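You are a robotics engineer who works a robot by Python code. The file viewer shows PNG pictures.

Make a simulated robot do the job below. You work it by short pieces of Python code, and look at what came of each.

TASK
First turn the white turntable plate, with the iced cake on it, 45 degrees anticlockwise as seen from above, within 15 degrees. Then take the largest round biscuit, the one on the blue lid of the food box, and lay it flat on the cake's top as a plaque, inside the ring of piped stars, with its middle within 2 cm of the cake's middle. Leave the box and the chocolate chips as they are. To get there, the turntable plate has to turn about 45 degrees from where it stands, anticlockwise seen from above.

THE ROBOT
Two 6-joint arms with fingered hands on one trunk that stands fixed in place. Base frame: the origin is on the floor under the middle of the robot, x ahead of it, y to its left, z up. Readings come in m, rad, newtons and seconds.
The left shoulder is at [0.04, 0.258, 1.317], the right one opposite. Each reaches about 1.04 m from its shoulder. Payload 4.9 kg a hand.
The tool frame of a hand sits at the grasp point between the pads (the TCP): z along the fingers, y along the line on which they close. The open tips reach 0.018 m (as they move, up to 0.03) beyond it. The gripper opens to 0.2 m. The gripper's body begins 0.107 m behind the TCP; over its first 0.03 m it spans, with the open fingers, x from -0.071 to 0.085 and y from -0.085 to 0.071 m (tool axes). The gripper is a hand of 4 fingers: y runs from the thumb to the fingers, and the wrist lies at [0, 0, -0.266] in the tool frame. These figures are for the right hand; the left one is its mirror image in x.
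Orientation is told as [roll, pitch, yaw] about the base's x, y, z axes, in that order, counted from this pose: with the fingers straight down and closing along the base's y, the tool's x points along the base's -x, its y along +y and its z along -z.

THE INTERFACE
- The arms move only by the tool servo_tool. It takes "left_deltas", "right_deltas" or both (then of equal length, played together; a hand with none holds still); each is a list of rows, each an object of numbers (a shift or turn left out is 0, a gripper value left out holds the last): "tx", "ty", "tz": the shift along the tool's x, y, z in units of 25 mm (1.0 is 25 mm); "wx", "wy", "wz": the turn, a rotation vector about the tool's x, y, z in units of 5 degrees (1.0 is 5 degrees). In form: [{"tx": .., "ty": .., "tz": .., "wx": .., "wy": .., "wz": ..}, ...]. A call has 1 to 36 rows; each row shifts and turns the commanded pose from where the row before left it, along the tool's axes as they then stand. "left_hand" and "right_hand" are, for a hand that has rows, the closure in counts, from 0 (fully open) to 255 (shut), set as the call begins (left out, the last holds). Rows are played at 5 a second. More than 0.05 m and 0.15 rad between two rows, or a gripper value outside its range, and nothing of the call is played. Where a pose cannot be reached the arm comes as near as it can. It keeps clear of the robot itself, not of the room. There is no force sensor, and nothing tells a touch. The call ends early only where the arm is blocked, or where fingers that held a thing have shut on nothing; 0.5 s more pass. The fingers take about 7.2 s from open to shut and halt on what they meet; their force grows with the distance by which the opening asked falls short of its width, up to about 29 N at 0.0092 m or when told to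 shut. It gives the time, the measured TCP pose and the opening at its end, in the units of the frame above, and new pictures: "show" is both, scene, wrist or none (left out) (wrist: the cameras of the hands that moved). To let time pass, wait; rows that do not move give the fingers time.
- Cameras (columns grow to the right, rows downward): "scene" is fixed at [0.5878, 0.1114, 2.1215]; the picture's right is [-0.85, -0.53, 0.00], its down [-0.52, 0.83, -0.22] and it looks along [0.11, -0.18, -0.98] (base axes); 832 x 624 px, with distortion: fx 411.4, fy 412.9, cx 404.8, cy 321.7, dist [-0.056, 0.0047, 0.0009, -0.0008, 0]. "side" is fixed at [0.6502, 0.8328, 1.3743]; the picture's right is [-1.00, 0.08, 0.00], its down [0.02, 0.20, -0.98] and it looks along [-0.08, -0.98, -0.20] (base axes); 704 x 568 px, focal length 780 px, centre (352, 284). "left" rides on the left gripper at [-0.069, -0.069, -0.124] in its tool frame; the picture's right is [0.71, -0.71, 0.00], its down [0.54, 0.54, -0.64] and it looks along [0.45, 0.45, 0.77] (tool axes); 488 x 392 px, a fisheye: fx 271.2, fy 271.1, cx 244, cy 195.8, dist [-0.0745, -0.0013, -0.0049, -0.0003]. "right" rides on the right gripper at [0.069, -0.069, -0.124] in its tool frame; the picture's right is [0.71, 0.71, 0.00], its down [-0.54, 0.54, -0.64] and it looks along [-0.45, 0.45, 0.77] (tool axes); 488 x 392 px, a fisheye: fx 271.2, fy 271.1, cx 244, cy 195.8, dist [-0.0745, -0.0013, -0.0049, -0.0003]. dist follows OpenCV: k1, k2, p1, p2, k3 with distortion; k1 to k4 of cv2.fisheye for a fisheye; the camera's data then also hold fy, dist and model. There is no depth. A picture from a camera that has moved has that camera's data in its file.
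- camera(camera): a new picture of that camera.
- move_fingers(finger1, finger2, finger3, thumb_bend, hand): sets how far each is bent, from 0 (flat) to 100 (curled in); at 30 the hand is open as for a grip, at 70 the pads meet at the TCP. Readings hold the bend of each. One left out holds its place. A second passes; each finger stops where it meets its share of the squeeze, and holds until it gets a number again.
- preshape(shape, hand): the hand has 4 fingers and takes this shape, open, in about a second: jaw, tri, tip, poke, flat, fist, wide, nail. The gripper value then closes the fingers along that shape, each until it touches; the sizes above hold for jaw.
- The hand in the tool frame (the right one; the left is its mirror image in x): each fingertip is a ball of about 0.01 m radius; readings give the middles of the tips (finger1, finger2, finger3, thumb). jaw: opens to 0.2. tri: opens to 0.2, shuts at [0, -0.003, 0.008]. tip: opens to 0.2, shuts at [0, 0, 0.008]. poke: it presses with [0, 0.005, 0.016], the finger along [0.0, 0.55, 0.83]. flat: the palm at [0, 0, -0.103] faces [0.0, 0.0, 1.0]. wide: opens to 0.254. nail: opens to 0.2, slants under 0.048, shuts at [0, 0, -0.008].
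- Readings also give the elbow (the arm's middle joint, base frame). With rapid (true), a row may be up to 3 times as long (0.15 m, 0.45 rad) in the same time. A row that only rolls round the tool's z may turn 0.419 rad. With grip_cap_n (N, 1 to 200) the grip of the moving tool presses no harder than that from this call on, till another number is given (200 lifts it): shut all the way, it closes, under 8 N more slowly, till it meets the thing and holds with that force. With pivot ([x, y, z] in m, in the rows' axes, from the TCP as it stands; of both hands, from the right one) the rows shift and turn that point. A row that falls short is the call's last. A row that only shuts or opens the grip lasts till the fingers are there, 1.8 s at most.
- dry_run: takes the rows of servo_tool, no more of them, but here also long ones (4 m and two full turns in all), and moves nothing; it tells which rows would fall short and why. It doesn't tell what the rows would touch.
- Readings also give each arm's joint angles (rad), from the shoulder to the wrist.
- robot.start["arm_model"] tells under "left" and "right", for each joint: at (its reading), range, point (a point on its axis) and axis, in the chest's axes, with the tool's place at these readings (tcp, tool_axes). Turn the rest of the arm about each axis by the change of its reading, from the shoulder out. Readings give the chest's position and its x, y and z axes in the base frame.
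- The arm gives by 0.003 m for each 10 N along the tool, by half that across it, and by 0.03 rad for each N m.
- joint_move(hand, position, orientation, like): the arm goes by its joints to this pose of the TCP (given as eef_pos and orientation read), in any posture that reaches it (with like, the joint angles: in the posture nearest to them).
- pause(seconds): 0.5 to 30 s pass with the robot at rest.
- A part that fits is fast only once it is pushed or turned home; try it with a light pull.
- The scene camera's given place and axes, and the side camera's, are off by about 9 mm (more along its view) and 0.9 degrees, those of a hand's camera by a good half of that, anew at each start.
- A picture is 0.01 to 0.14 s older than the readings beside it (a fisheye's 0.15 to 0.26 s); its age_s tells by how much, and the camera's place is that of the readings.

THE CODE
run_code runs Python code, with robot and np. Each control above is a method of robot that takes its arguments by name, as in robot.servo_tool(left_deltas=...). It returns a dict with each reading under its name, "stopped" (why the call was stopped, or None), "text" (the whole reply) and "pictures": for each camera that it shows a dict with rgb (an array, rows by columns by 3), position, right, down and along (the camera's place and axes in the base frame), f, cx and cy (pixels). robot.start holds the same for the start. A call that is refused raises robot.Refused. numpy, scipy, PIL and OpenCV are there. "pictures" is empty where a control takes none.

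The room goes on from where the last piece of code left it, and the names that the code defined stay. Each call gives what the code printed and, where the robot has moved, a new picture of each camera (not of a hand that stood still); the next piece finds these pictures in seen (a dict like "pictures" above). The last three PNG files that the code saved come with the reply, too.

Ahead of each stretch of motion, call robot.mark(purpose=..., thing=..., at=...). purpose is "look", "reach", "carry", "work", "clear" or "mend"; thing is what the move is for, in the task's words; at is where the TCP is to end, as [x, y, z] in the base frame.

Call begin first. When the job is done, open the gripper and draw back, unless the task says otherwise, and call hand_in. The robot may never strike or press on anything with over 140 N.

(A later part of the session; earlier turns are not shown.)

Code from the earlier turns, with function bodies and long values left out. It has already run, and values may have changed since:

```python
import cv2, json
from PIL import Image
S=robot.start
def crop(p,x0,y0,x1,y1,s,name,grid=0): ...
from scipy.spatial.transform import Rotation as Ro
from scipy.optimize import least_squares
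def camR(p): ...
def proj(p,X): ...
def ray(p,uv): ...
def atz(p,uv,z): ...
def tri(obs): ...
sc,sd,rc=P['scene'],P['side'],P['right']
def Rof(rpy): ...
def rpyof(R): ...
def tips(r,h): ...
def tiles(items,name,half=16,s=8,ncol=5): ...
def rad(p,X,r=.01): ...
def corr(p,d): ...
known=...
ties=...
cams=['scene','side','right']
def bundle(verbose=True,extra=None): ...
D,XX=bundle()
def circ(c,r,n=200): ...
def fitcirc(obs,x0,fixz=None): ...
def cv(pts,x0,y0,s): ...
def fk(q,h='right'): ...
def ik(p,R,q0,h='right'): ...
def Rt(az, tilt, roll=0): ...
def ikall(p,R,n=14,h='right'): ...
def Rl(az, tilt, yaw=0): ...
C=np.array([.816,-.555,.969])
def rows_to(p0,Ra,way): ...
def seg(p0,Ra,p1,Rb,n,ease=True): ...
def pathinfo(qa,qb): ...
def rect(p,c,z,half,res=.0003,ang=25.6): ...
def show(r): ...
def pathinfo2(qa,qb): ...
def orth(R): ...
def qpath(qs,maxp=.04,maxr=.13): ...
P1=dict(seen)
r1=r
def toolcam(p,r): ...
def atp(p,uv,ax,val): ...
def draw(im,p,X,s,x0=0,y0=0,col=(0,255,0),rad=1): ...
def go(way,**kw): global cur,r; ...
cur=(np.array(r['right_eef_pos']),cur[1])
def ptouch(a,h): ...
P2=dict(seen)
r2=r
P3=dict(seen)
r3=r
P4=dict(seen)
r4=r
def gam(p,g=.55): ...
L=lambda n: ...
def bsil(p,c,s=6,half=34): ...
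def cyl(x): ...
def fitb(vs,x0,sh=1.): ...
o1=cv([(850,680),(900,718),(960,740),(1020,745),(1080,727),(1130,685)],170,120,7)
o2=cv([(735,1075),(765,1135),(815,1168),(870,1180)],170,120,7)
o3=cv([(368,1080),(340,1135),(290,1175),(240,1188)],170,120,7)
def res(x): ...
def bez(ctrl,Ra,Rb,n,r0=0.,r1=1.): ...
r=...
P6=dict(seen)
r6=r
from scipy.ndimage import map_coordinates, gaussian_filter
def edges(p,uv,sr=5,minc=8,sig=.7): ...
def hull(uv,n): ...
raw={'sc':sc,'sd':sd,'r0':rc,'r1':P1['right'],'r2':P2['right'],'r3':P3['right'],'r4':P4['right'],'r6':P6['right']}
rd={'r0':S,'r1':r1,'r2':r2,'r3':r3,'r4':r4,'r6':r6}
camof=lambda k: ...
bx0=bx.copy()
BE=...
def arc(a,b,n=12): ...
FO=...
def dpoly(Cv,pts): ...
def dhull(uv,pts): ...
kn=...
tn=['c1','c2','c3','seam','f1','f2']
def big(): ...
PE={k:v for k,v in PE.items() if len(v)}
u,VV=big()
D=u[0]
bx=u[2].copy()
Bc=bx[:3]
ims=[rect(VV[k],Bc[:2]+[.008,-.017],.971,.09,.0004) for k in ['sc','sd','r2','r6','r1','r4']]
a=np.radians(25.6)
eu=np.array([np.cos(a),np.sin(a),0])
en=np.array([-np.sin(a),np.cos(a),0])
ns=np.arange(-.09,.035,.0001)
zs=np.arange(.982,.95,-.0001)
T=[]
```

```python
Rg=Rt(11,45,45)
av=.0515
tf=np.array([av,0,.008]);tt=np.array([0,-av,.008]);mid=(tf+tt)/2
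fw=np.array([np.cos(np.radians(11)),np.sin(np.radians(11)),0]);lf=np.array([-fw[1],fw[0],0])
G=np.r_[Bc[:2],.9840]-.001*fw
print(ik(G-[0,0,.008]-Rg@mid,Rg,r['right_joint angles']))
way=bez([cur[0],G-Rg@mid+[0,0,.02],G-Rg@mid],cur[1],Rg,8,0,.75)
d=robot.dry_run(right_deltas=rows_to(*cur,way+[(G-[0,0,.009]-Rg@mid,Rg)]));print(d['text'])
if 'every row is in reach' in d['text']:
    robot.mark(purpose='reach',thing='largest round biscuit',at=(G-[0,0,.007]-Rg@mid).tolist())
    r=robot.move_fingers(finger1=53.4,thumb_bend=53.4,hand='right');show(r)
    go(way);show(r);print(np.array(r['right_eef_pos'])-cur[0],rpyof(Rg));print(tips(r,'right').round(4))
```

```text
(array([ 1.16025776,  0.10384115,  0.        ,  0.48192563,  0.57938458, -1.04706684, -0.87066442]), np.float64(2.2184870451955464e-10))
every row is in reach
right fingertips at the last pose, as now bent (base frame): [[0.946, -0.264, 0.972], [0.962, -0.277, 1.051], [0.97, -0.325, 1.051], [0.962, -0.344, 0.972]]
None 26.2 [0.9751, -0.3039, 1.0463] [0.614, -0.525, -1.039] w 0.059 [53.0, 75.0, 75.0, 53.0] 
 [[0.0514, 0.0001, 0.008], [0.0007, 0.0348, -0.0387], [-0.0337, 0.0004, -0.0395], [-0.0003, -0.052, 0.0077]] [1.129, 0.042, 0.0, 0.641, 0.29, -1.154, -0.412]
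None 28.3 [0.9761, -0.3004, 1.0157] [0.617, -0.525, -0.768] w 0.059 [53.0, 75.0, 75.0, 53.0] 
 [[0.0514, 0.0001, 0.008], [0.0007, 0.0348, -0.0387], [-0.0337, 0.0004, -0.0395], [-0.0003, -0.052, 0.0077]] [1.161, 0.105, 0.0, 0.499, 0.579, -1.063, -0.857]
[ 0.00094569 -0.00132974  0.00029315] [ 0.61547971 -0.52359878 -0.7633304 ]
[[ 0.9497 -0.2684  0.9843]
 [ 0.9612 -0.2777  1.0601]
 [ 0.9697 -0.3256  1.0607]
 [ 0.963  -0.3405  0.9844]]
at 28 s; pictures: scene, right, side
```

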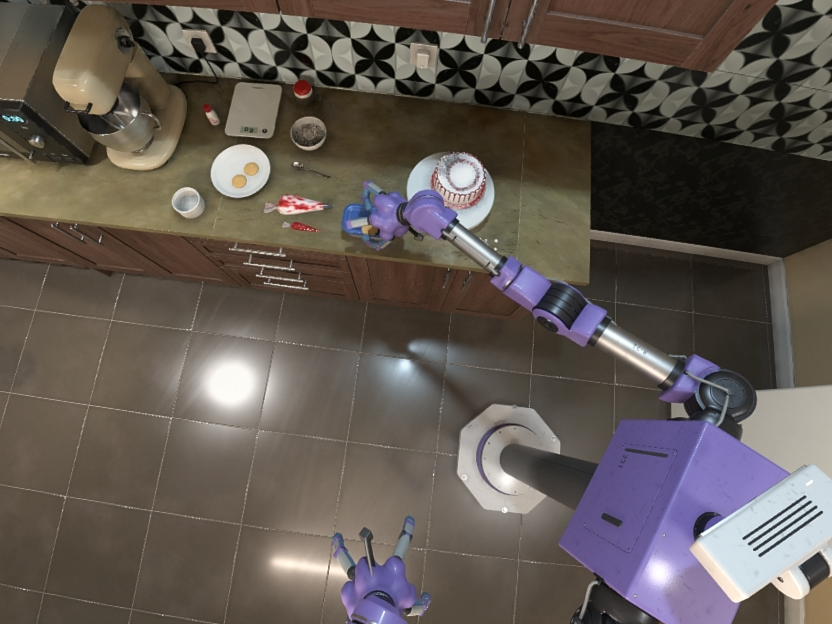

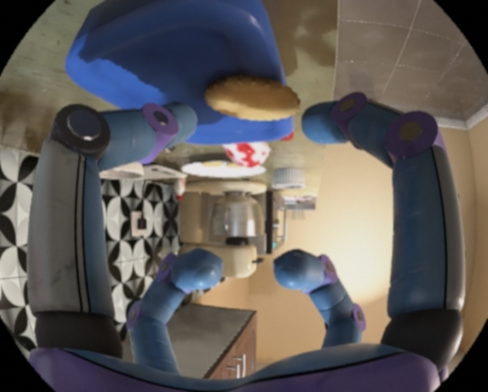

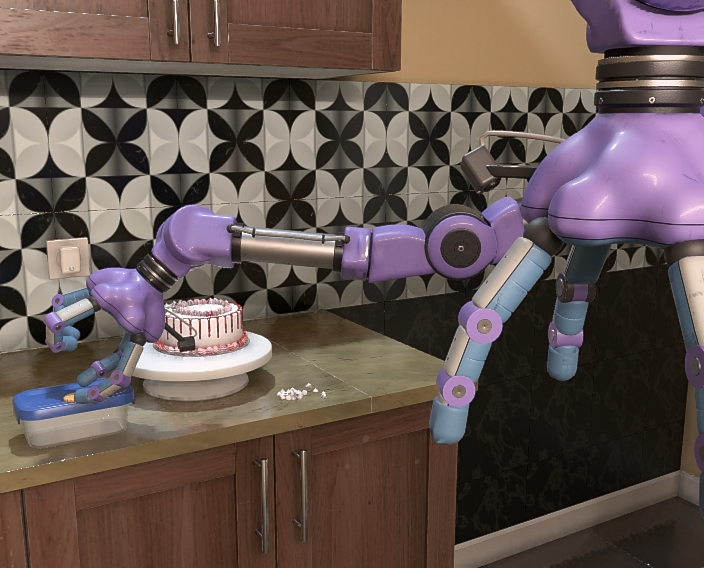

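```python
P7=dict(seen);r7=r
def zoom(p,name=None,box=(150,60,350,160),s=7,over=None):
    x0,y0,x1,y1=box
    im=cv2.resize(gam(p,.6)[y0:y1,x0:x1],None,fx=s,fy=s,interpolation=cv2.INTER_CUBIC)
    if over:
        W=corr(p,D['right'])
        for X in over: draw(im,W,X,s,x0,y0)
    im=np.ascontiguousarray(im[::-1,::-1])
    if name: Image.fromarray(im).save(name)
    return im
def ball(p,X,rb=.01):
    d=X-corr(p,D['right'])['position'];d/=np.linalg.norm(d);a=np.cross(d,[0,0,1]);a/=np.linalg.norm(a);b=np.cross(d,a);t=np.linspace(0,6.283,40)
    return X+rb*(np.cos(t)[:,None]*a+np.sin(t)[:,None]*b)
T7=tips(r7,'right')
Image.fromarray(np.vstack([zoom(P7['right']),zoom(P7['right'],over=[cyl(bx),ball(P7['right'],T7[0]),ball(P7['right'],T7[3])])])).save('a.png')
crop(P7['side'],40,350,140,420,12,'c.png',10)
raw['r7']=P7['right'];rd['r7']=r7;W=corr(P7['right'],D['right'])
BE['r7']=edges(W,hull(proj(W,cyl(bx)),60),sr=4,minc=5)
bx0=bx.copy();u,VV=big()
```

```text
{'prscene': 1.15, 'prside': 0.49, 'prright': 0.76, 'er0': 0.23, 'er1': 0.45, 'er2': 1.27, 'er3': 0.43, 'er4': 0.33, 'er6': 0.45, 'er7': 0.48, 'kn': 0.96, 'ties': 0.27, 'bsc': 0.24, 'bsd': 0.47, 'br2': 0.41, 'br3': 0.35, 'br4': 0.75, 'br6': 0.56, 'br7': 1.72, 'pr1': 0.4, 'pr2': 0.67, 'pr3': 1.14, 'pr4': 2.15, 'psc': 0.18, 'psd': 0.36, 'fr40': 0.22, 'fr41': 0.71, 'fr42': 0.29, 'fr60': 0.83, 'fr63': 1.4, 'fr00': 0.88, 'fr01': 0.74, 'fr02': 0.5}
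{'scene': array([-0.0062, -0.0017, -0.0213,  0.0014, -0.019 ,  0.0132]), 'side': array([ 0.0003,  0.0047, -0.0076, -0.0014, -0.0072, -0.0027]), 'right': array([-0.0008, -0.0013,  0.0079,  0.0061,  0.0036,  0.0075])} 
bisc [ 0.9566 -0.3027  0.972   0.0694  0.0331  0.0246  0.0025] [0.0006 0.0004 0.0005 0.0053 0.0092 0.0002 0.0004] 
plate [ 0.8177 -0.5541  0.97    0.1377] [0.0024 0.0012 0.0011 0.0023] ball 0.009975229035652925 [0.90514152 0.90389629 0.9054345  0.90276191]
{'fr40': array([ 0.4, -0.1, -0.3, -0.2, -0.1, -0.1]), 'fr41': array([ 1.2,  0.6, -0.1, -0.4]), 'fr42': array([ 0.4, -0.1, -0.3, -0.3]), 'fr60': array([-0.4, -0.4, -0.2,  0.6,  1.2,  1.4]), 'fr63': array([ 1.5, -0.1, -1. , -1.6, -2. ]), 'fr00': array([-0.5, -0.3,  0.3,  1.4, -1.2]), 'fr01': array([-0.3,  0.1,  0.5,  1.4]), 'fr02': array([-0.3, -0.9, -0.2,  0.1,  0.5])}
at 28 s; pictures: a.png, c.png
```

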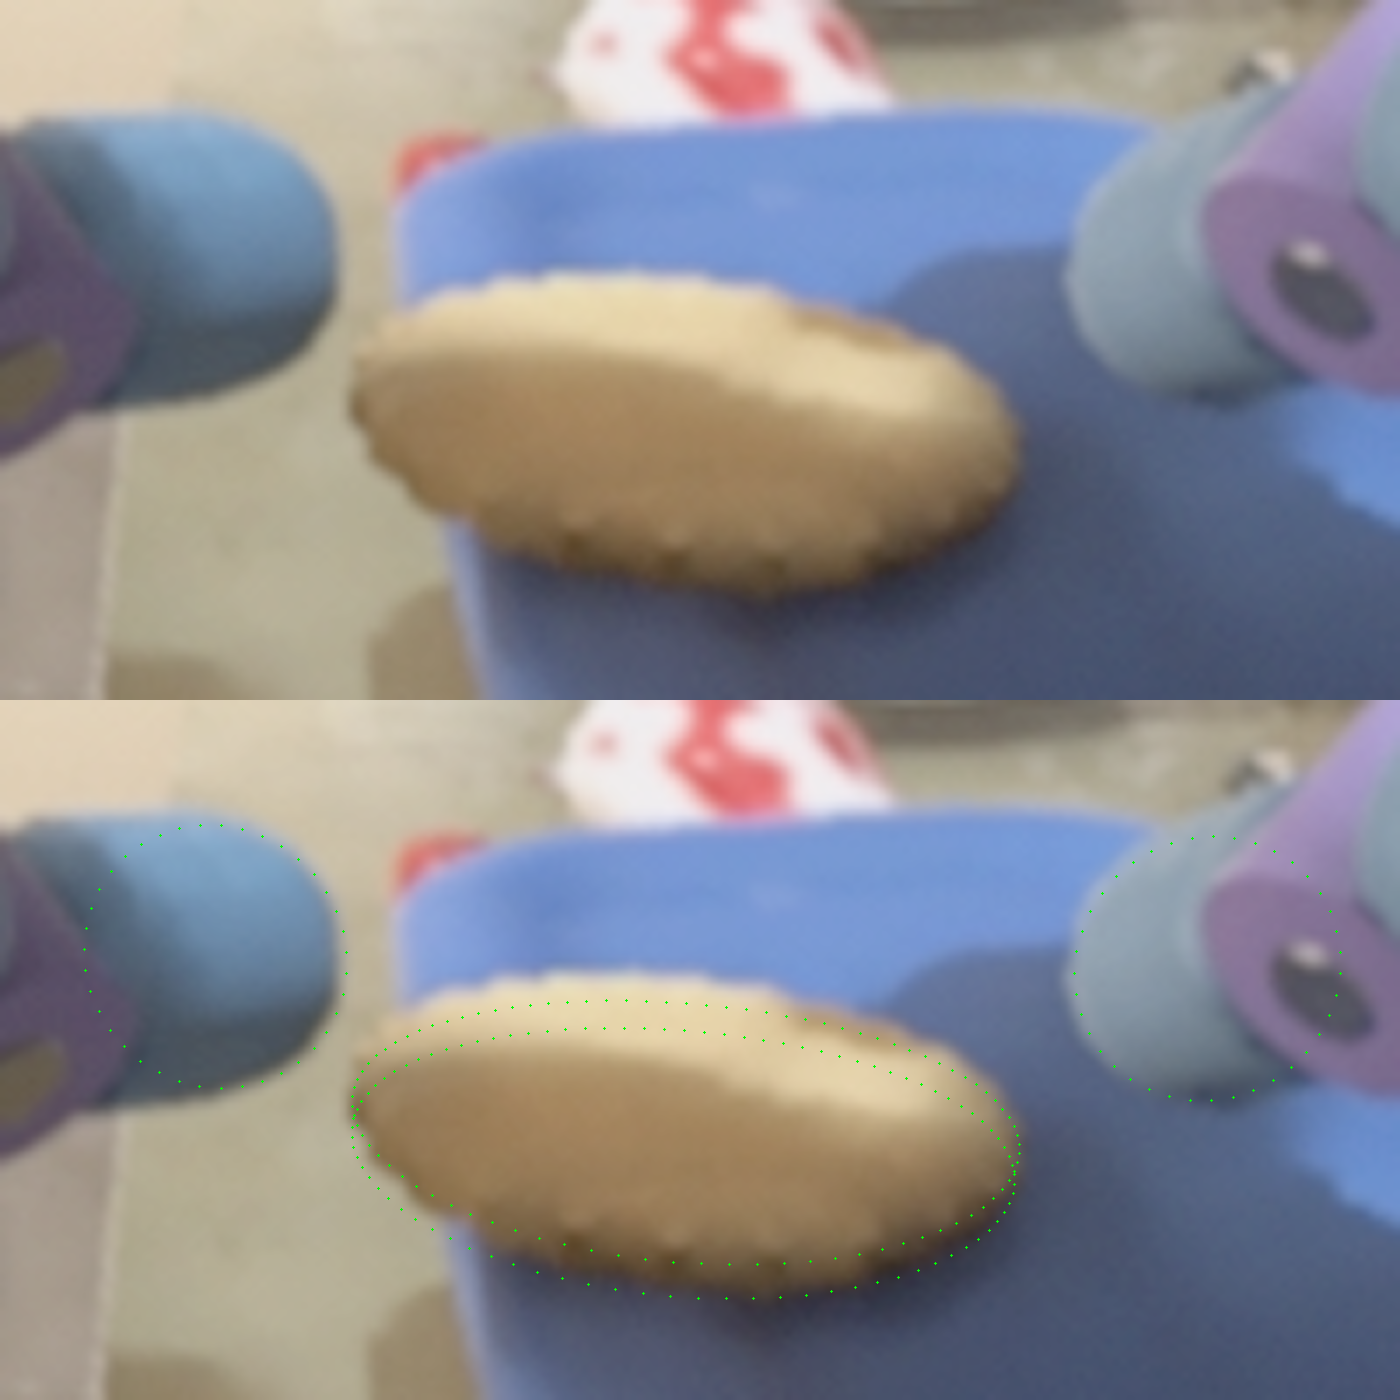

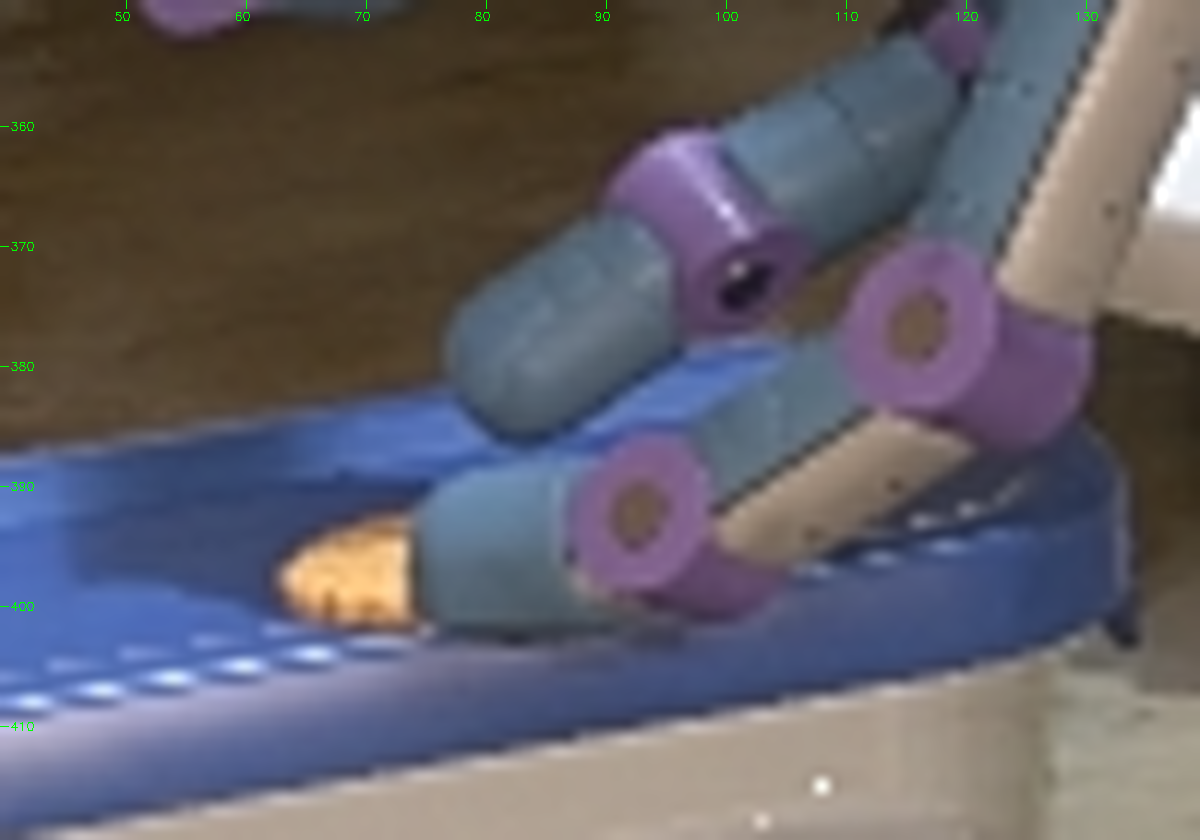

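```python
def pose_for(F,dz,Rref=None):
    Rref=Rg if Rref is None else Rref
    v=Rref@(tt-tf);L=np.linalg.norm(v);w=-lf*np.sqrt(L*L-dz*dz)+[0,0,dz]
    ax=np.cross(v,w)/L/L;R=Ro.from_rotvec(ax).as_matrix()@Rref
    return F-R@tf,R
Fc=cur[0]+cur[1]@tf
r=robot.move_fingers(thumb_bend=55.1,hand='right');show(r)
tt=np.array([0,-.0473,.008])
F1=Fc+.0025*fw+[0,0,-.0062]
go(seg(*cur,*pose_for(F1,.0005),4));show(r);print(np.array(r['right_eef_pos'])-cur[0]);print(tips(r,'right').round(4))
p=robot.camera(camera='right')['pictures']['right'];T=tips(r,'right')
Image.fromarray(np.vstack([zoom(p),zoom(p,over=[cyl(bx),ball(p,T[0]),ball(p,T[3])])])).save('a.png')
crop(robot.camera(camera='side')['pictures']['side'],40,350,140,420,12,'c.png',10)
```

```text
None 29.2 [0.9761, -0.3004, 1.0156] [0.617, -0.525, -0.768] w 0.0556 [53.0, 75.0, 75.0, 55.0] 
 [[0.0514, 0.0001, 0.008], [0.0007, 0.0348, -0.0387], [-0.0337, 0.0004, -0.0395], [0.0002, -0.0469, 0.0086]] [1.161, 0.105, 0.0, 0.499, 0.579, -1.063, -0.857]
None 30.4 [0.9775, -0.3001, 1.0082] [0.634, -0.509, -0.8] w 0.0556 [53.0, 75.0, 75.0, 55.0] 
 [[0.0514, 0.0001, 0.008], [0.0007, 0.0348, -0.0387], [-0.0337, 0.0004, -0.0395], [0.0002, -0.0469, 0.0086]] [1.173, 0.103, 0.0, 0.457, 0.571, -1.026, -0.846]
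[ 0.00074364 -0.00002097 -0.00016266]
[[ 0.9519 -0.2668  0.9776]
 [ 0.9632 -0.278   1.0531]
 [ 0.9706 -0.3261  1.0526]
 [ 0.9657 -0.3349  0.9778]]
at 30 s; pictures: scene, right, side, a.png, c.png
```

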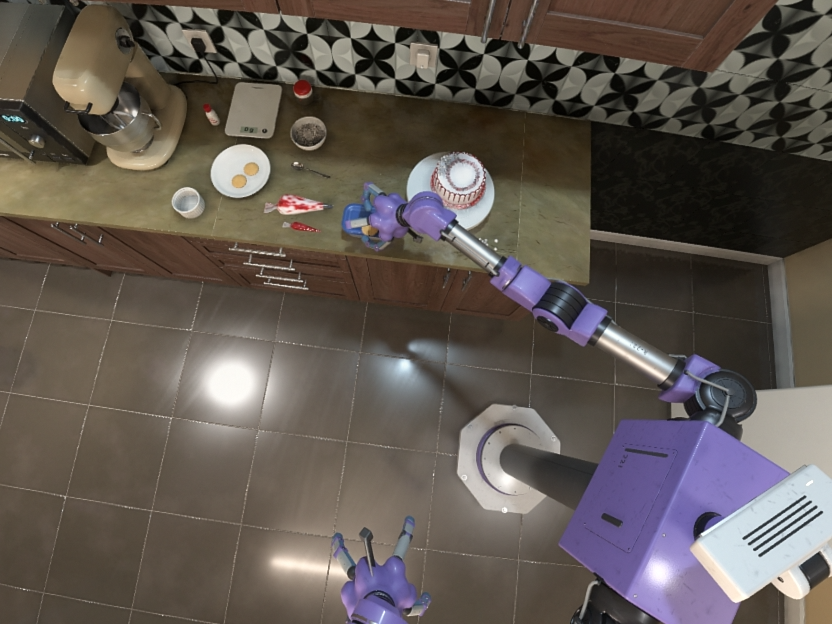

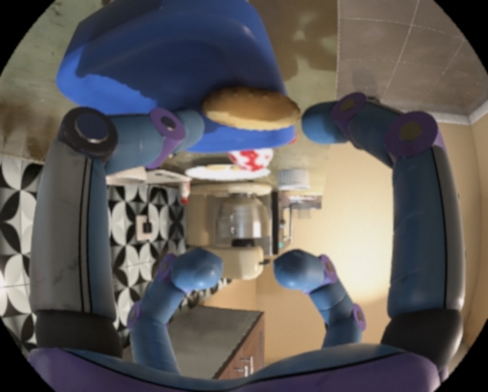

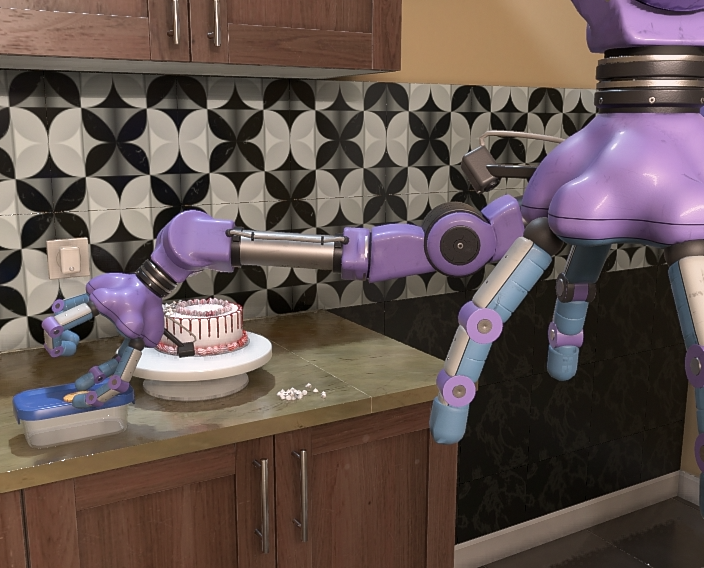

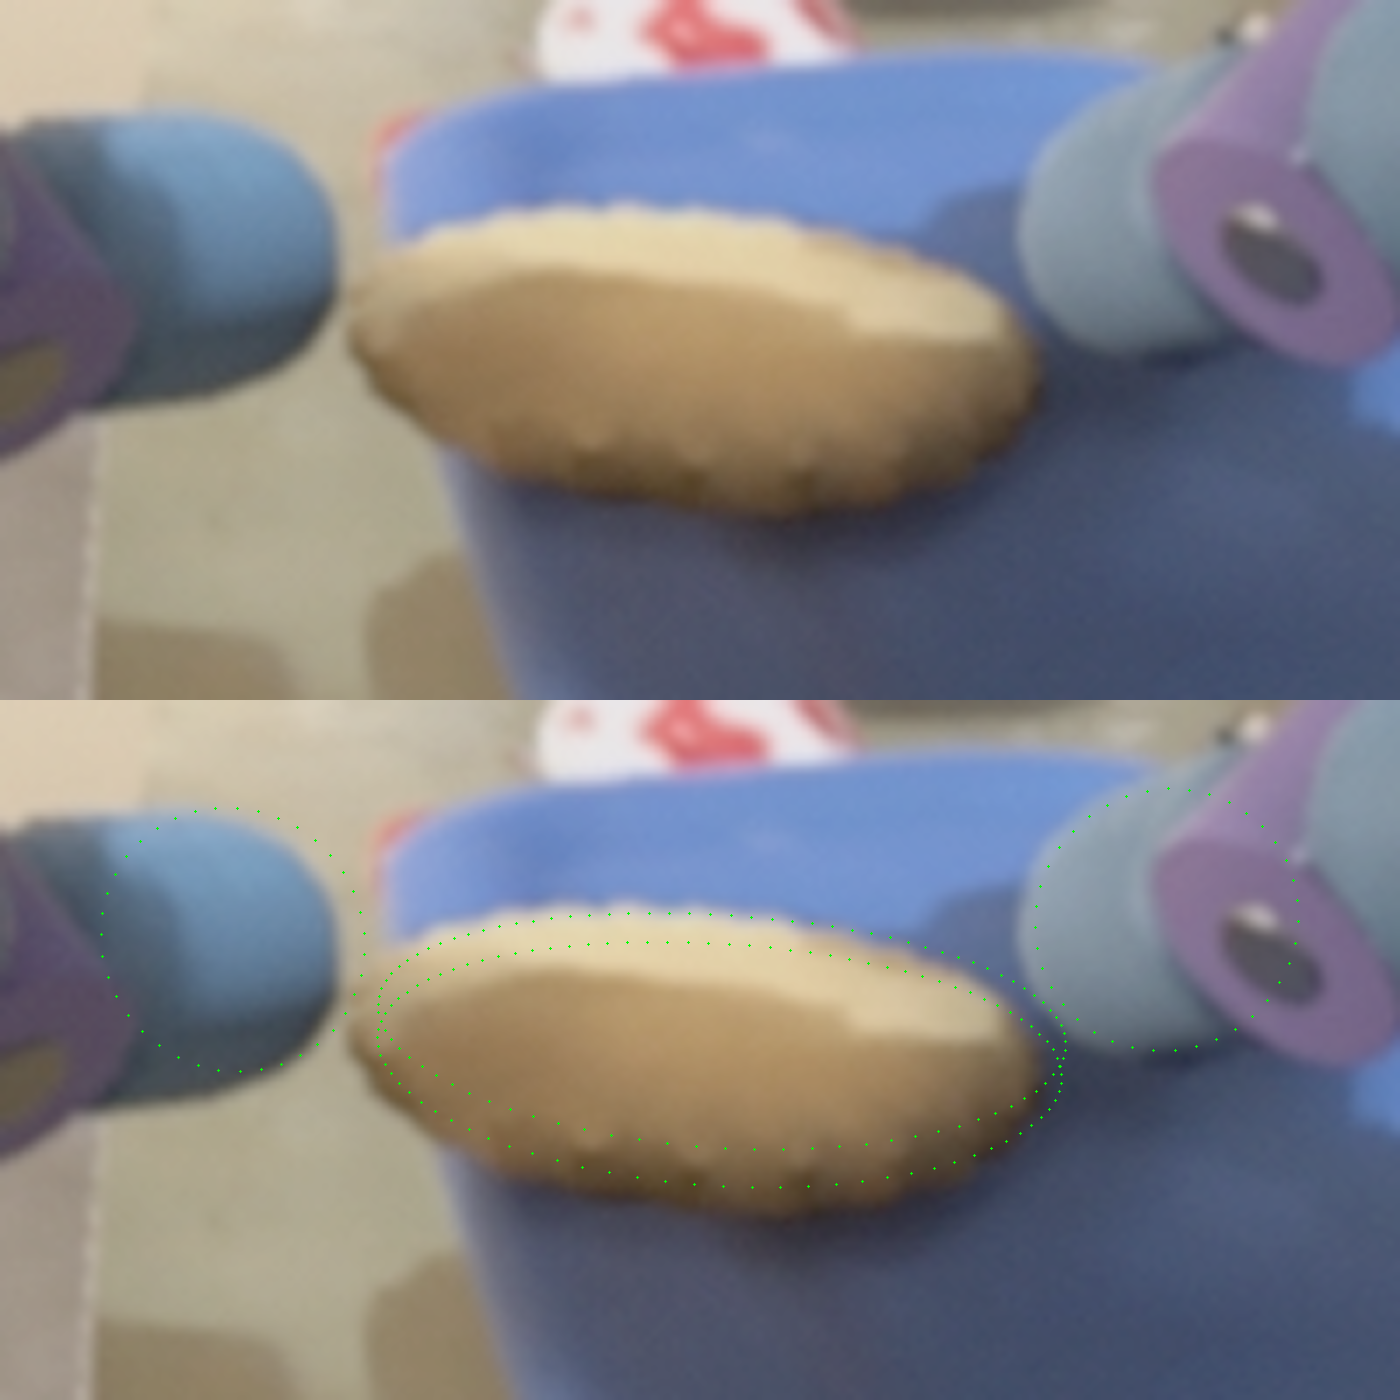

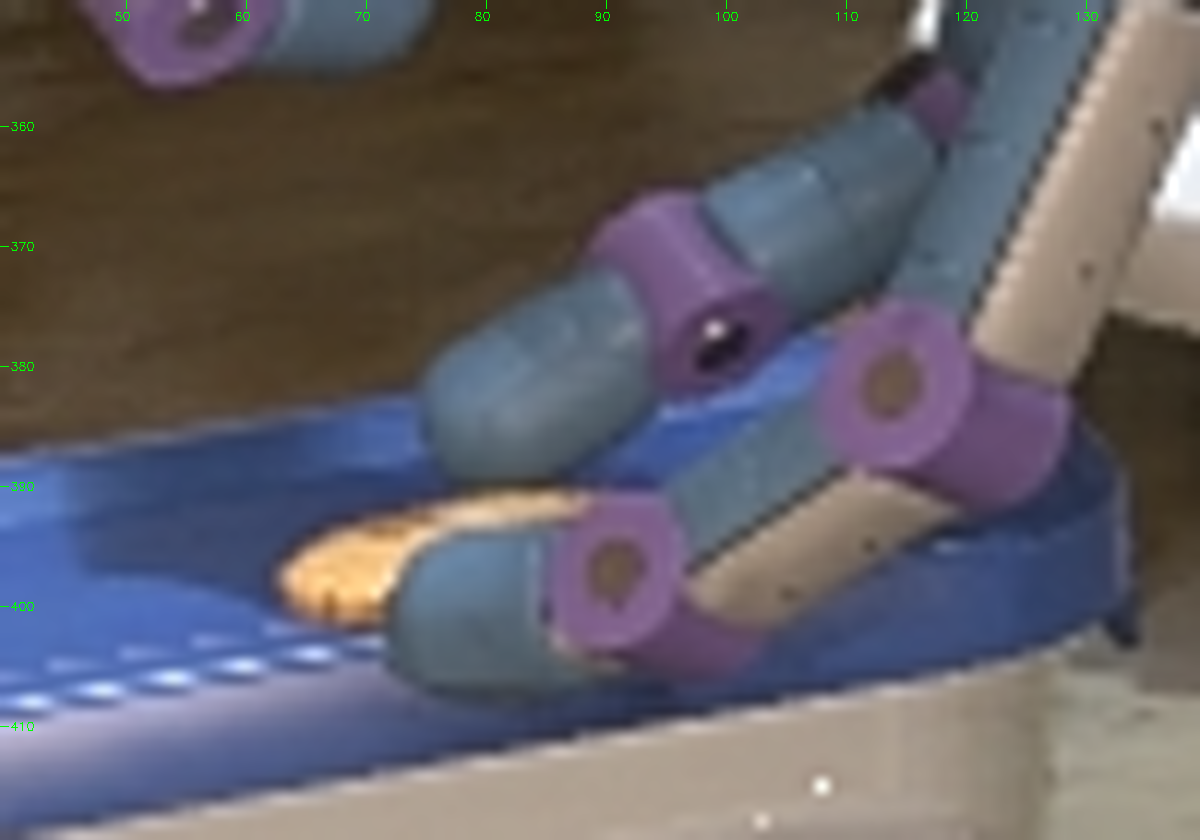

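```python
P8=dict(seen);r8=r
F2=F1-.0014*lf;F3=F1-.0022*lf+[0,0,-.0022]
def look(prev=None):
    global pw,psd
    old=globals().get('pw',prev);pw=robot.camera(camera='right')['pictures']['right'];psd=robot.camera(camera='side')['pictures']['side']
    Image.fromarray(np.vstack([zoom(old),zoom(pw)])).save('a.png')
    c=proj(corr(psd,D['side']),tips(r,'right')[[0,3]].mean(0))[0].astype(int)
    crop(psd,max(c[0]-45,0),c[1]-40,c[0]+55,c[1]+30,12,'c.png',10)
go([pose_for(F2,.0005),pose_for(F2,.0005),pose_for((F2+F3)/2,.0008),pose_for(F3,.001)],grip_cap_n=2);show(r);print(np.array(r['right_eef_pos'])-cur[0]);print(tips(r,'right').round(4))
look(P8['right'])
```

```text
None 31.5 [0.978, -0.303, 1.0059] [0.632, -0.509, -0.798] w 0.0552 [53.0, 75.0, 75.0, 55.0] 
 [[0.0514, 0.0001, 0.008], [0.0007, 0.0348, -0.0387], [-0.0337, 0.0004, -0.0395], [0.0002, -0.0469, 0.0086]] [1.178, 0.106, 0.0, 0.443, 0.572, -1.018, -0.857]
[ 0.00086898 -0.00097617 -0.00053349]
[[ 0.9523 -0.2697  0.9753]
 [ 0.9637 -0.2809  1.0508]
 [ 0.9711 -0.3289  1.0504]
 [ 0.9662 -0.3378  0.9755]]
at 32 s; pictures: scene, side, a.png, c.png
```

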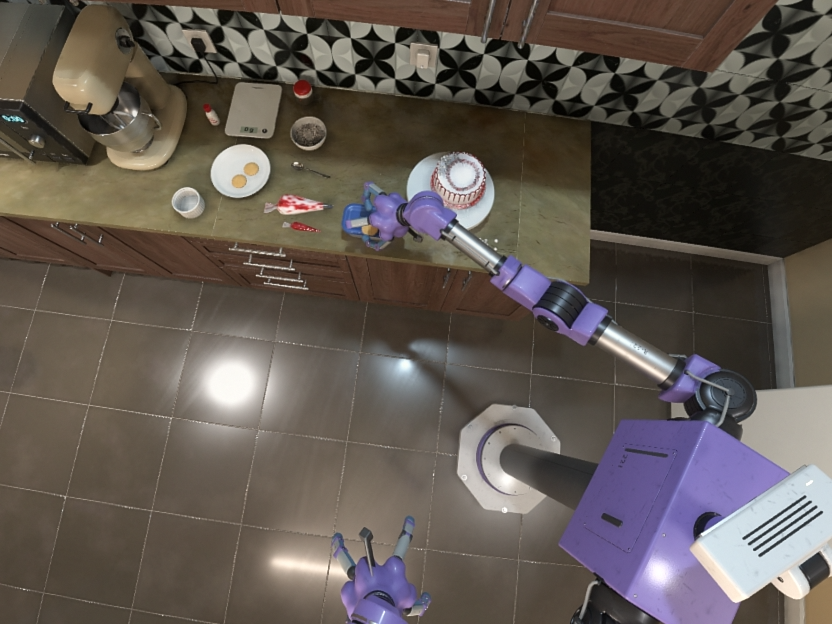

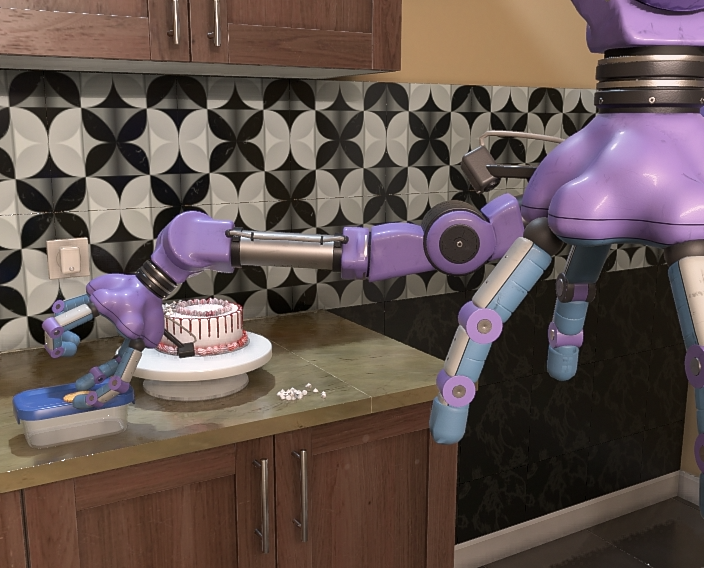

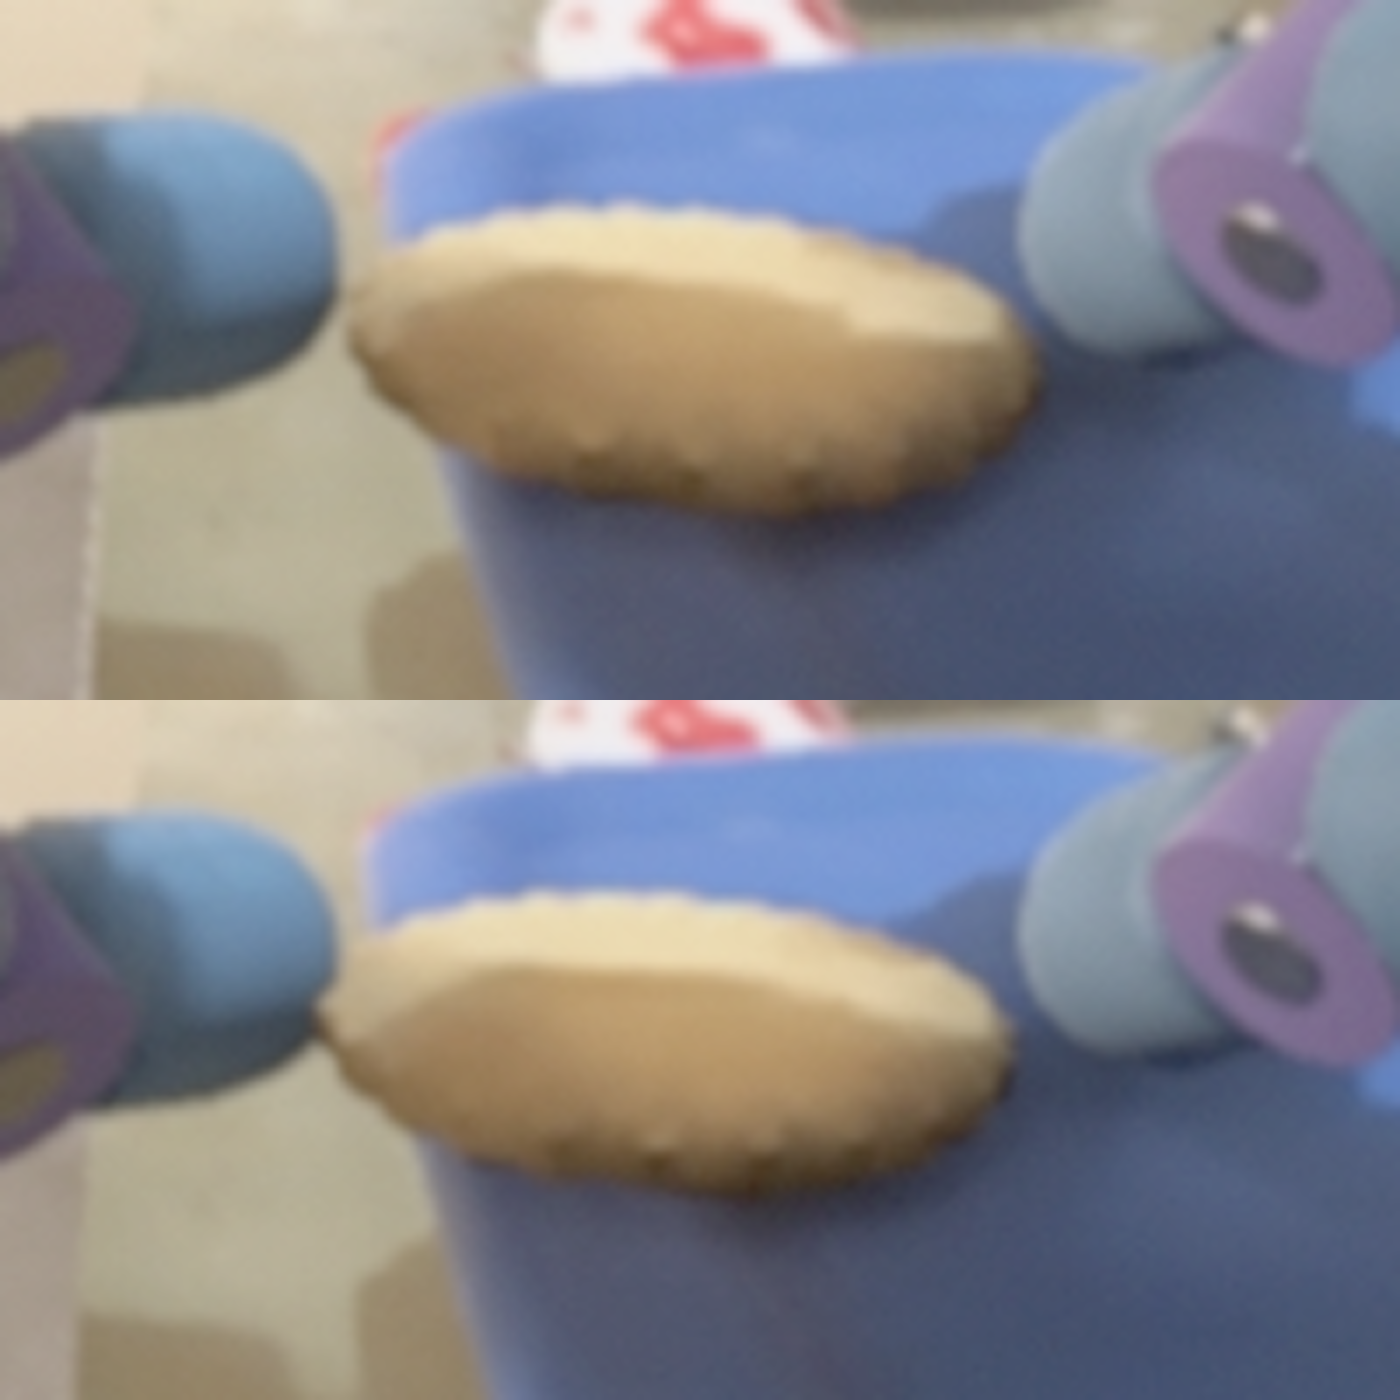

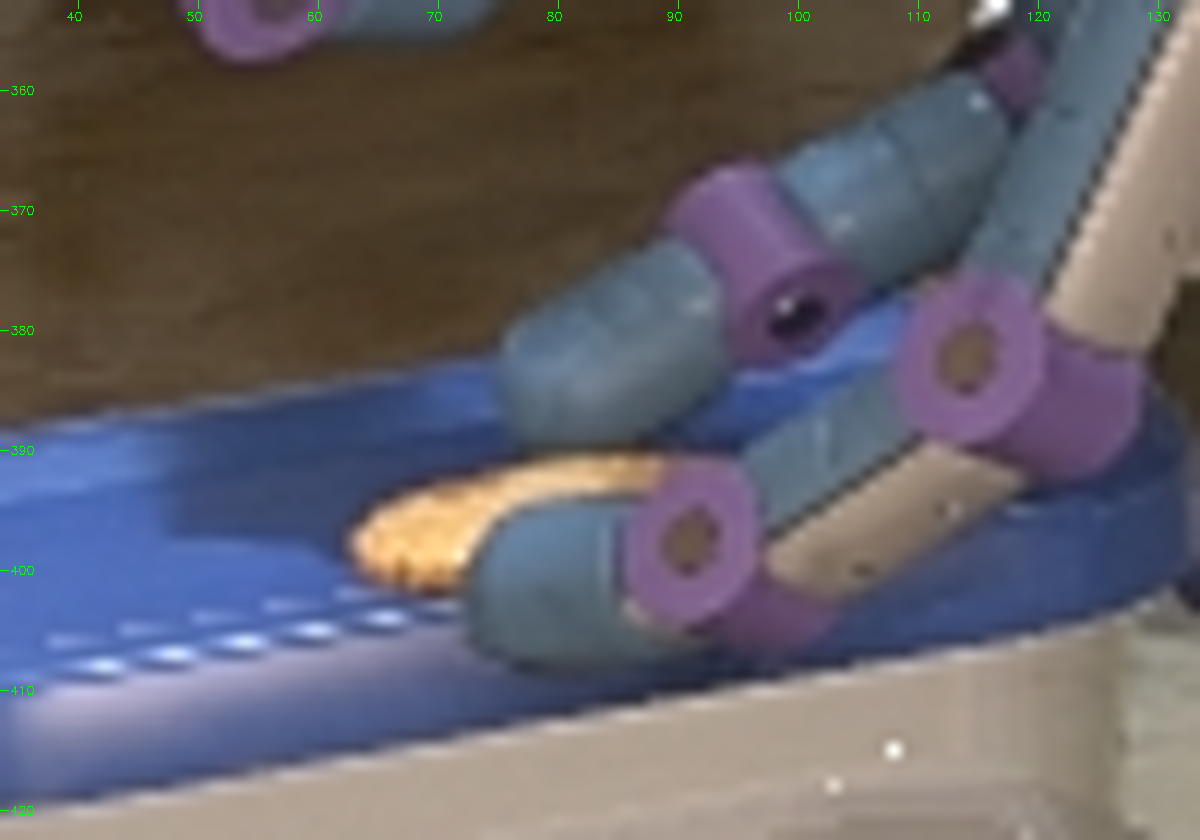

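```python
F4=F3-.0005*lf+[0,0,-.0016]
go(seg(*cur,*pose_for(F4,.0012),2));show(r);print(np.array(r['right_eef_pos'])-cur[0]);print(tips(r,'right').round(4))
look()
```

```text
None 32.4 [0.9778, -0.3034, 1.0055] [0.63, -0.512, -0.797] w 0.055 [53.0, 75.0, 75.0, 55.0] 
 [[0.0514, 0.0001, 0.008], [0.0007, 0.0348, -0.0387], [-0.0337, 0.0004, -0.0395], [-0.0007, -0.046, 0.0073]] [1.176, 0.106, 0.0, 0.445, 0.569, -1.018, -0.855]
[ 0.00059173 -0.00097182  0.00055859]
[[ 0.9521 -0.2702  0.9747]
 [ 0.9635 -0.2811  1.0503]
 [ 0.9709 -0.3292  1.05  ]
 [ 0.966  -0.3384  0.9771]]
at 33 s; pictures: scene, side, a.png, c.png
```

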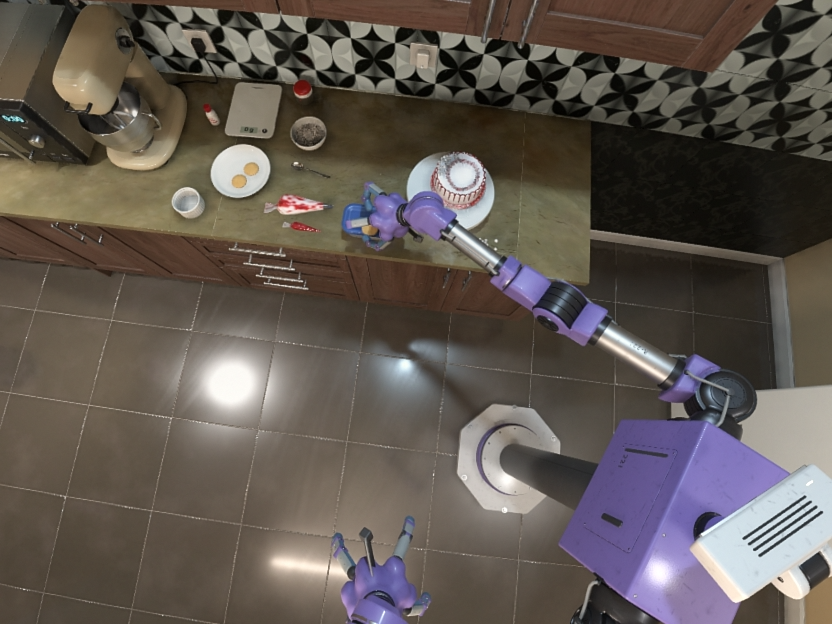

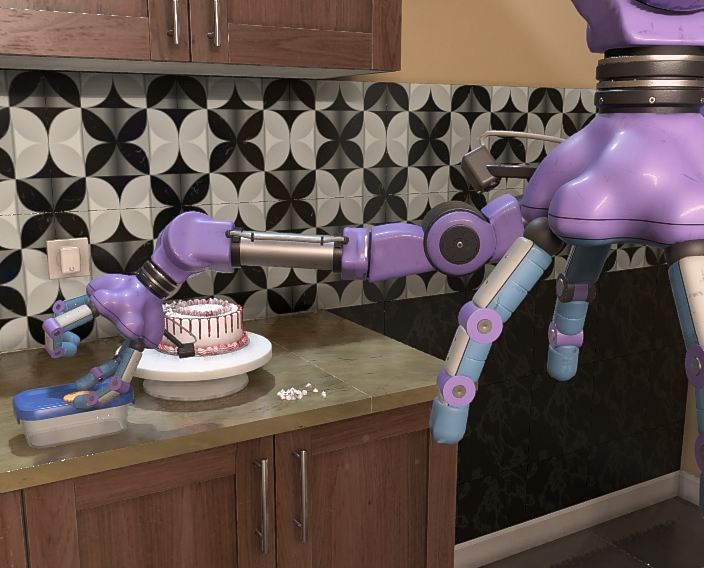

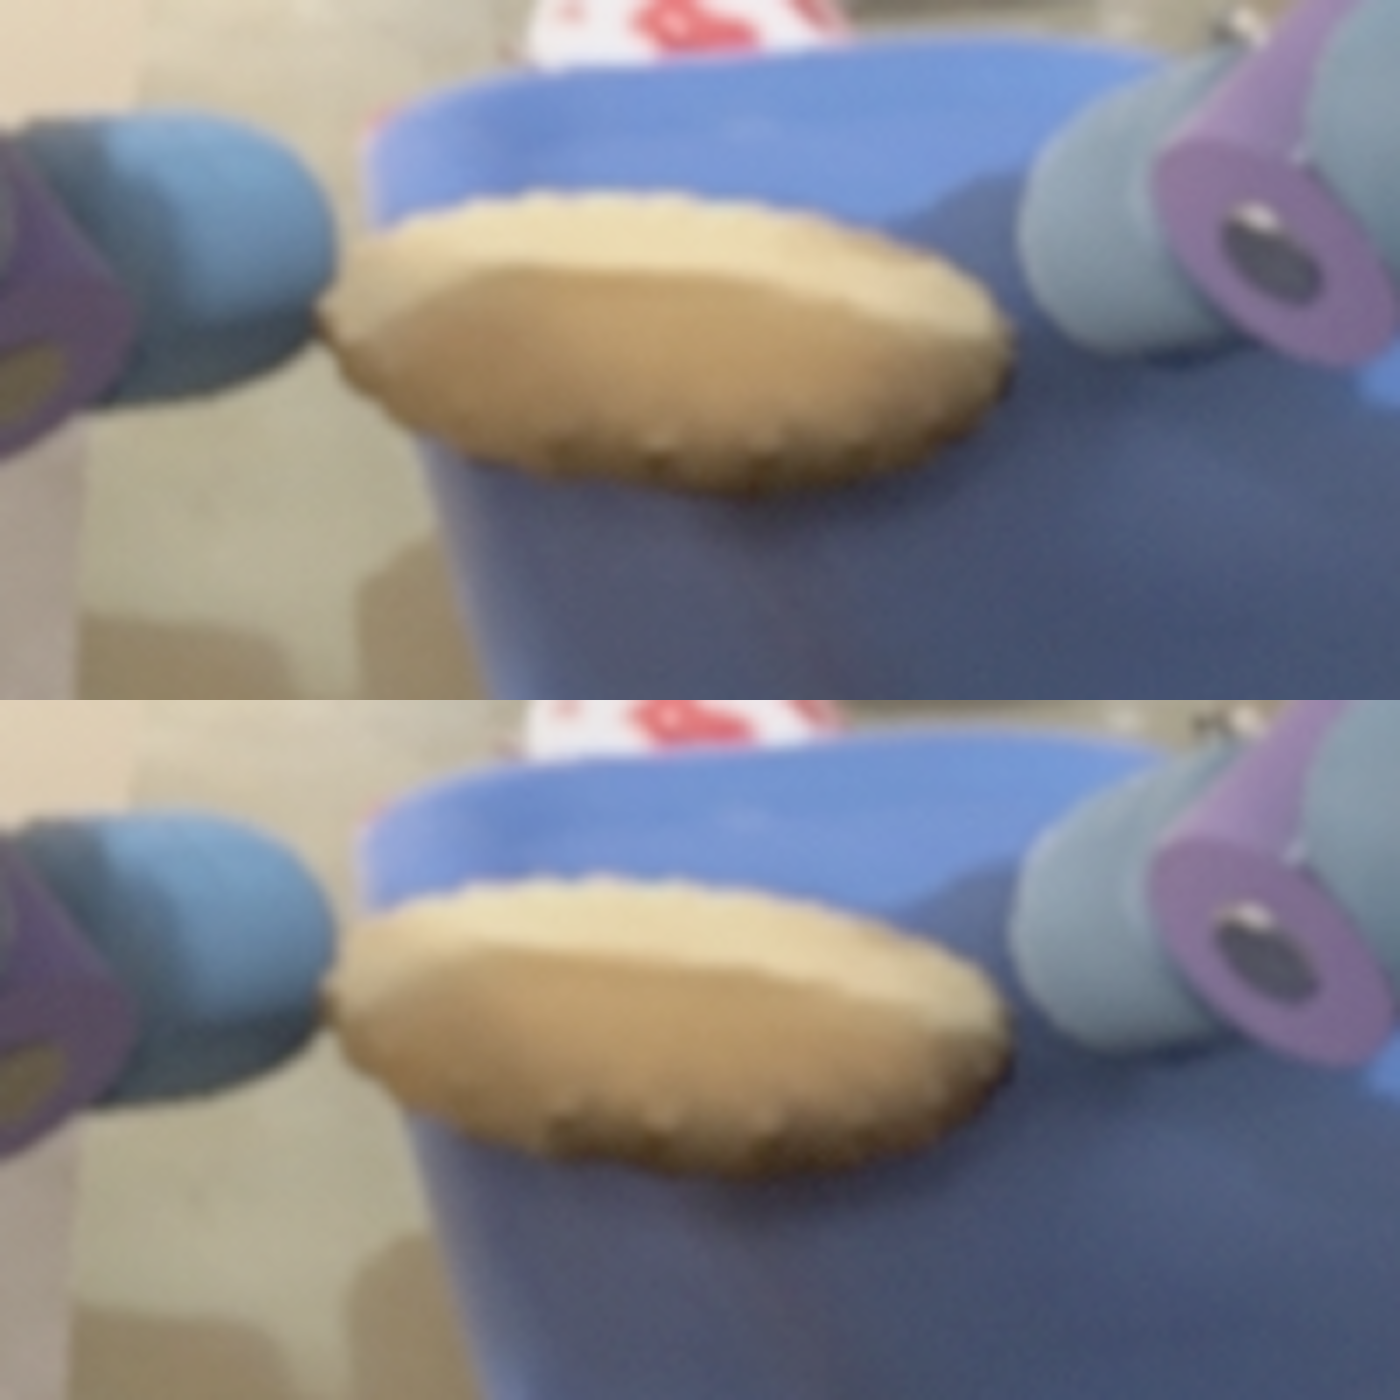

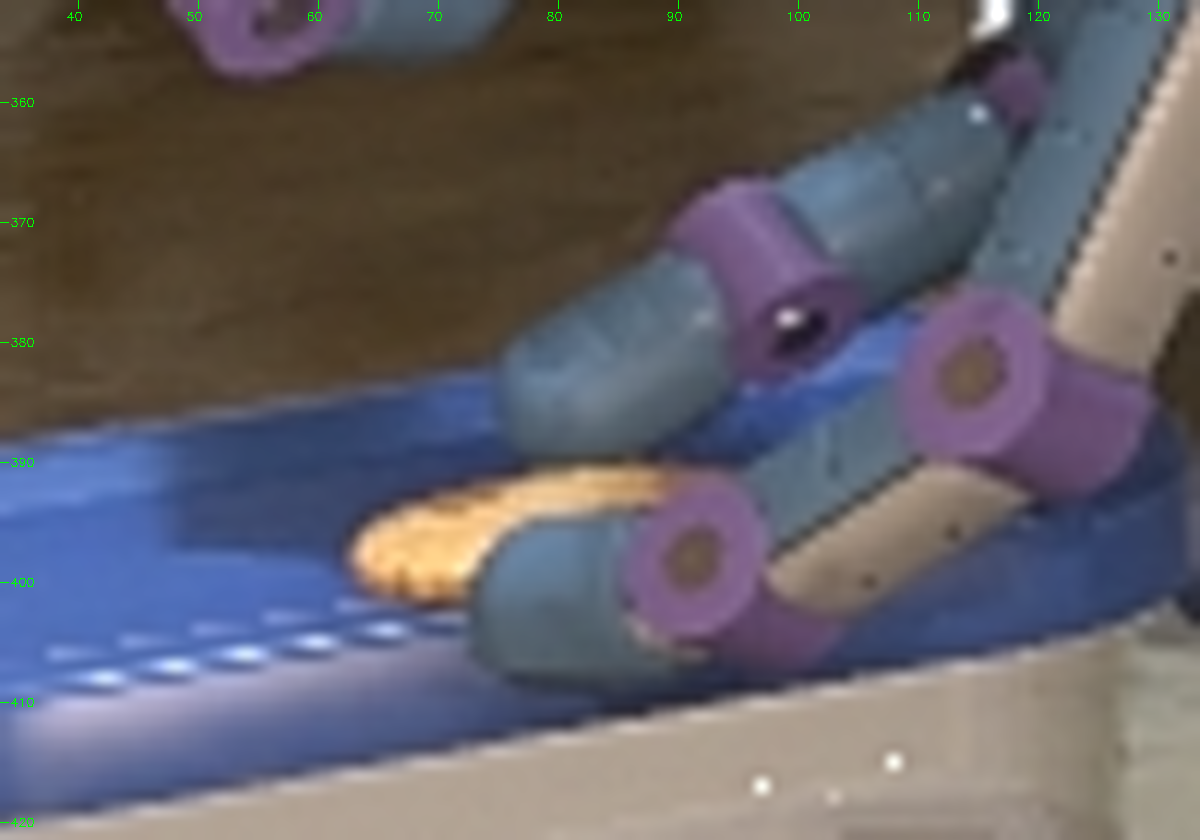

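```python
P9={'right':pw,'side':psd};r9=r
T=[]
for p in [P6['right'],P7['right'],pw]:
    im=rect(corr(p,D['right']),Bc[:2]-.01*eu[:2],.9705,.05,.0002).astype(float)
    im=np.clip((im-10)*1.7,0,255).astype(np.uint8)
    for n in range(-30,31,5): y=int(250+n*5);cv2.line(im,(480,y),(500,y),(255,255,0));cv2.putText(im,str(n),(450,y+4),0,.4,(255,255,0));cv2.line(im,(0,y),(15,y),(255,255,0))
    T.append(im)
Image.fromarray(np.hstack(T)).save('a.png')
im=np.clip((pw['rgb'].astype(float)-10)*2.2,0,255).astype(np.uint8)
Image.fromarray(cv2.resize(im[0:160,40:330],None,fx=5,fy=5,interpolation=cv2.INTER_CUBIC)[::-1,::-1]).save('b.png')
for k,p,us in [('sc',corr(sc,D['scene']),np.r_[-.045:-.028:.002,.028:.055:.002]),('r7',corr(P7['right'],D['right']),np.r_[-.045:-.035:.001])]:
    nn=np.arange(-.008,.024,.001);o=[]
    for n in nn:
        uv=proj(p,np.r_[Bc[:2],.9705]+n*en+us[:,None]*eu);o.append([map_coordinates(p['rgb'][...,c].astype(float),[uv[:,1],uv[:,0]],order=1).mean() for c in (0,2)])
    print(k,[(int(round(a*1000)),int(b[0]),int(b[1])) for a,b in zip(nn,o)])
```

```text
sc [(-8, 67, 157), (-7, 67, 157), (-6, 66, 156), (-5, 65, 154), (-4, 63, 152), (-3, 61, 149), (-2, 58, 146), (-1, 55, 143), (0, 52, 140), (1, 50, 138), (2, 49, 136), (3, 47, 135), (4, 47, 135), (5, 48, 136), (6, 50, 138), (7, 52, 141), (8, 56, 145), (9, 62, 151), (10, 68, 157), (11, 75, 163), (12, 80, 167), (13, 85, 170), (14, 88, 171), (15, 91, 171), (16, 91, 168), (17, 88, 162), (18, 83, 152), (19, 75, 141), (20, 69, 129), (21, 66, 119), (22, 66, 113), (23, 70, 109)]
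r7 [(-8, 30, 61), (-7, 30, 61), (-6, 30, 61), (-5, 30, 61), (-4, 31, 61), (-3, 31, 61), (-2, 31, 60), (-1, 31, 59), (0, 31, 57), (1, 32, 56), (2, 32, 54), (3, 33, 54), (4, 34, 56), (5, 34, 58), (6, 34, 61), (7, 35, 64), (8, 35, 67), (9, 36, 69), (10, 39, 73), (11, 40, 76), (12, 42, 79), (13, 44, 83), (14, 45, 87), (15, 47, 93), (16, 52, 104), (17, 59, 115), (18, 64, 121), (19, 76, 123), (20, 91, 94), (21, 97, 58), (22, 100, 57), (23, 101, 58)]
at 33 s; pictures: a.png, b.png
```

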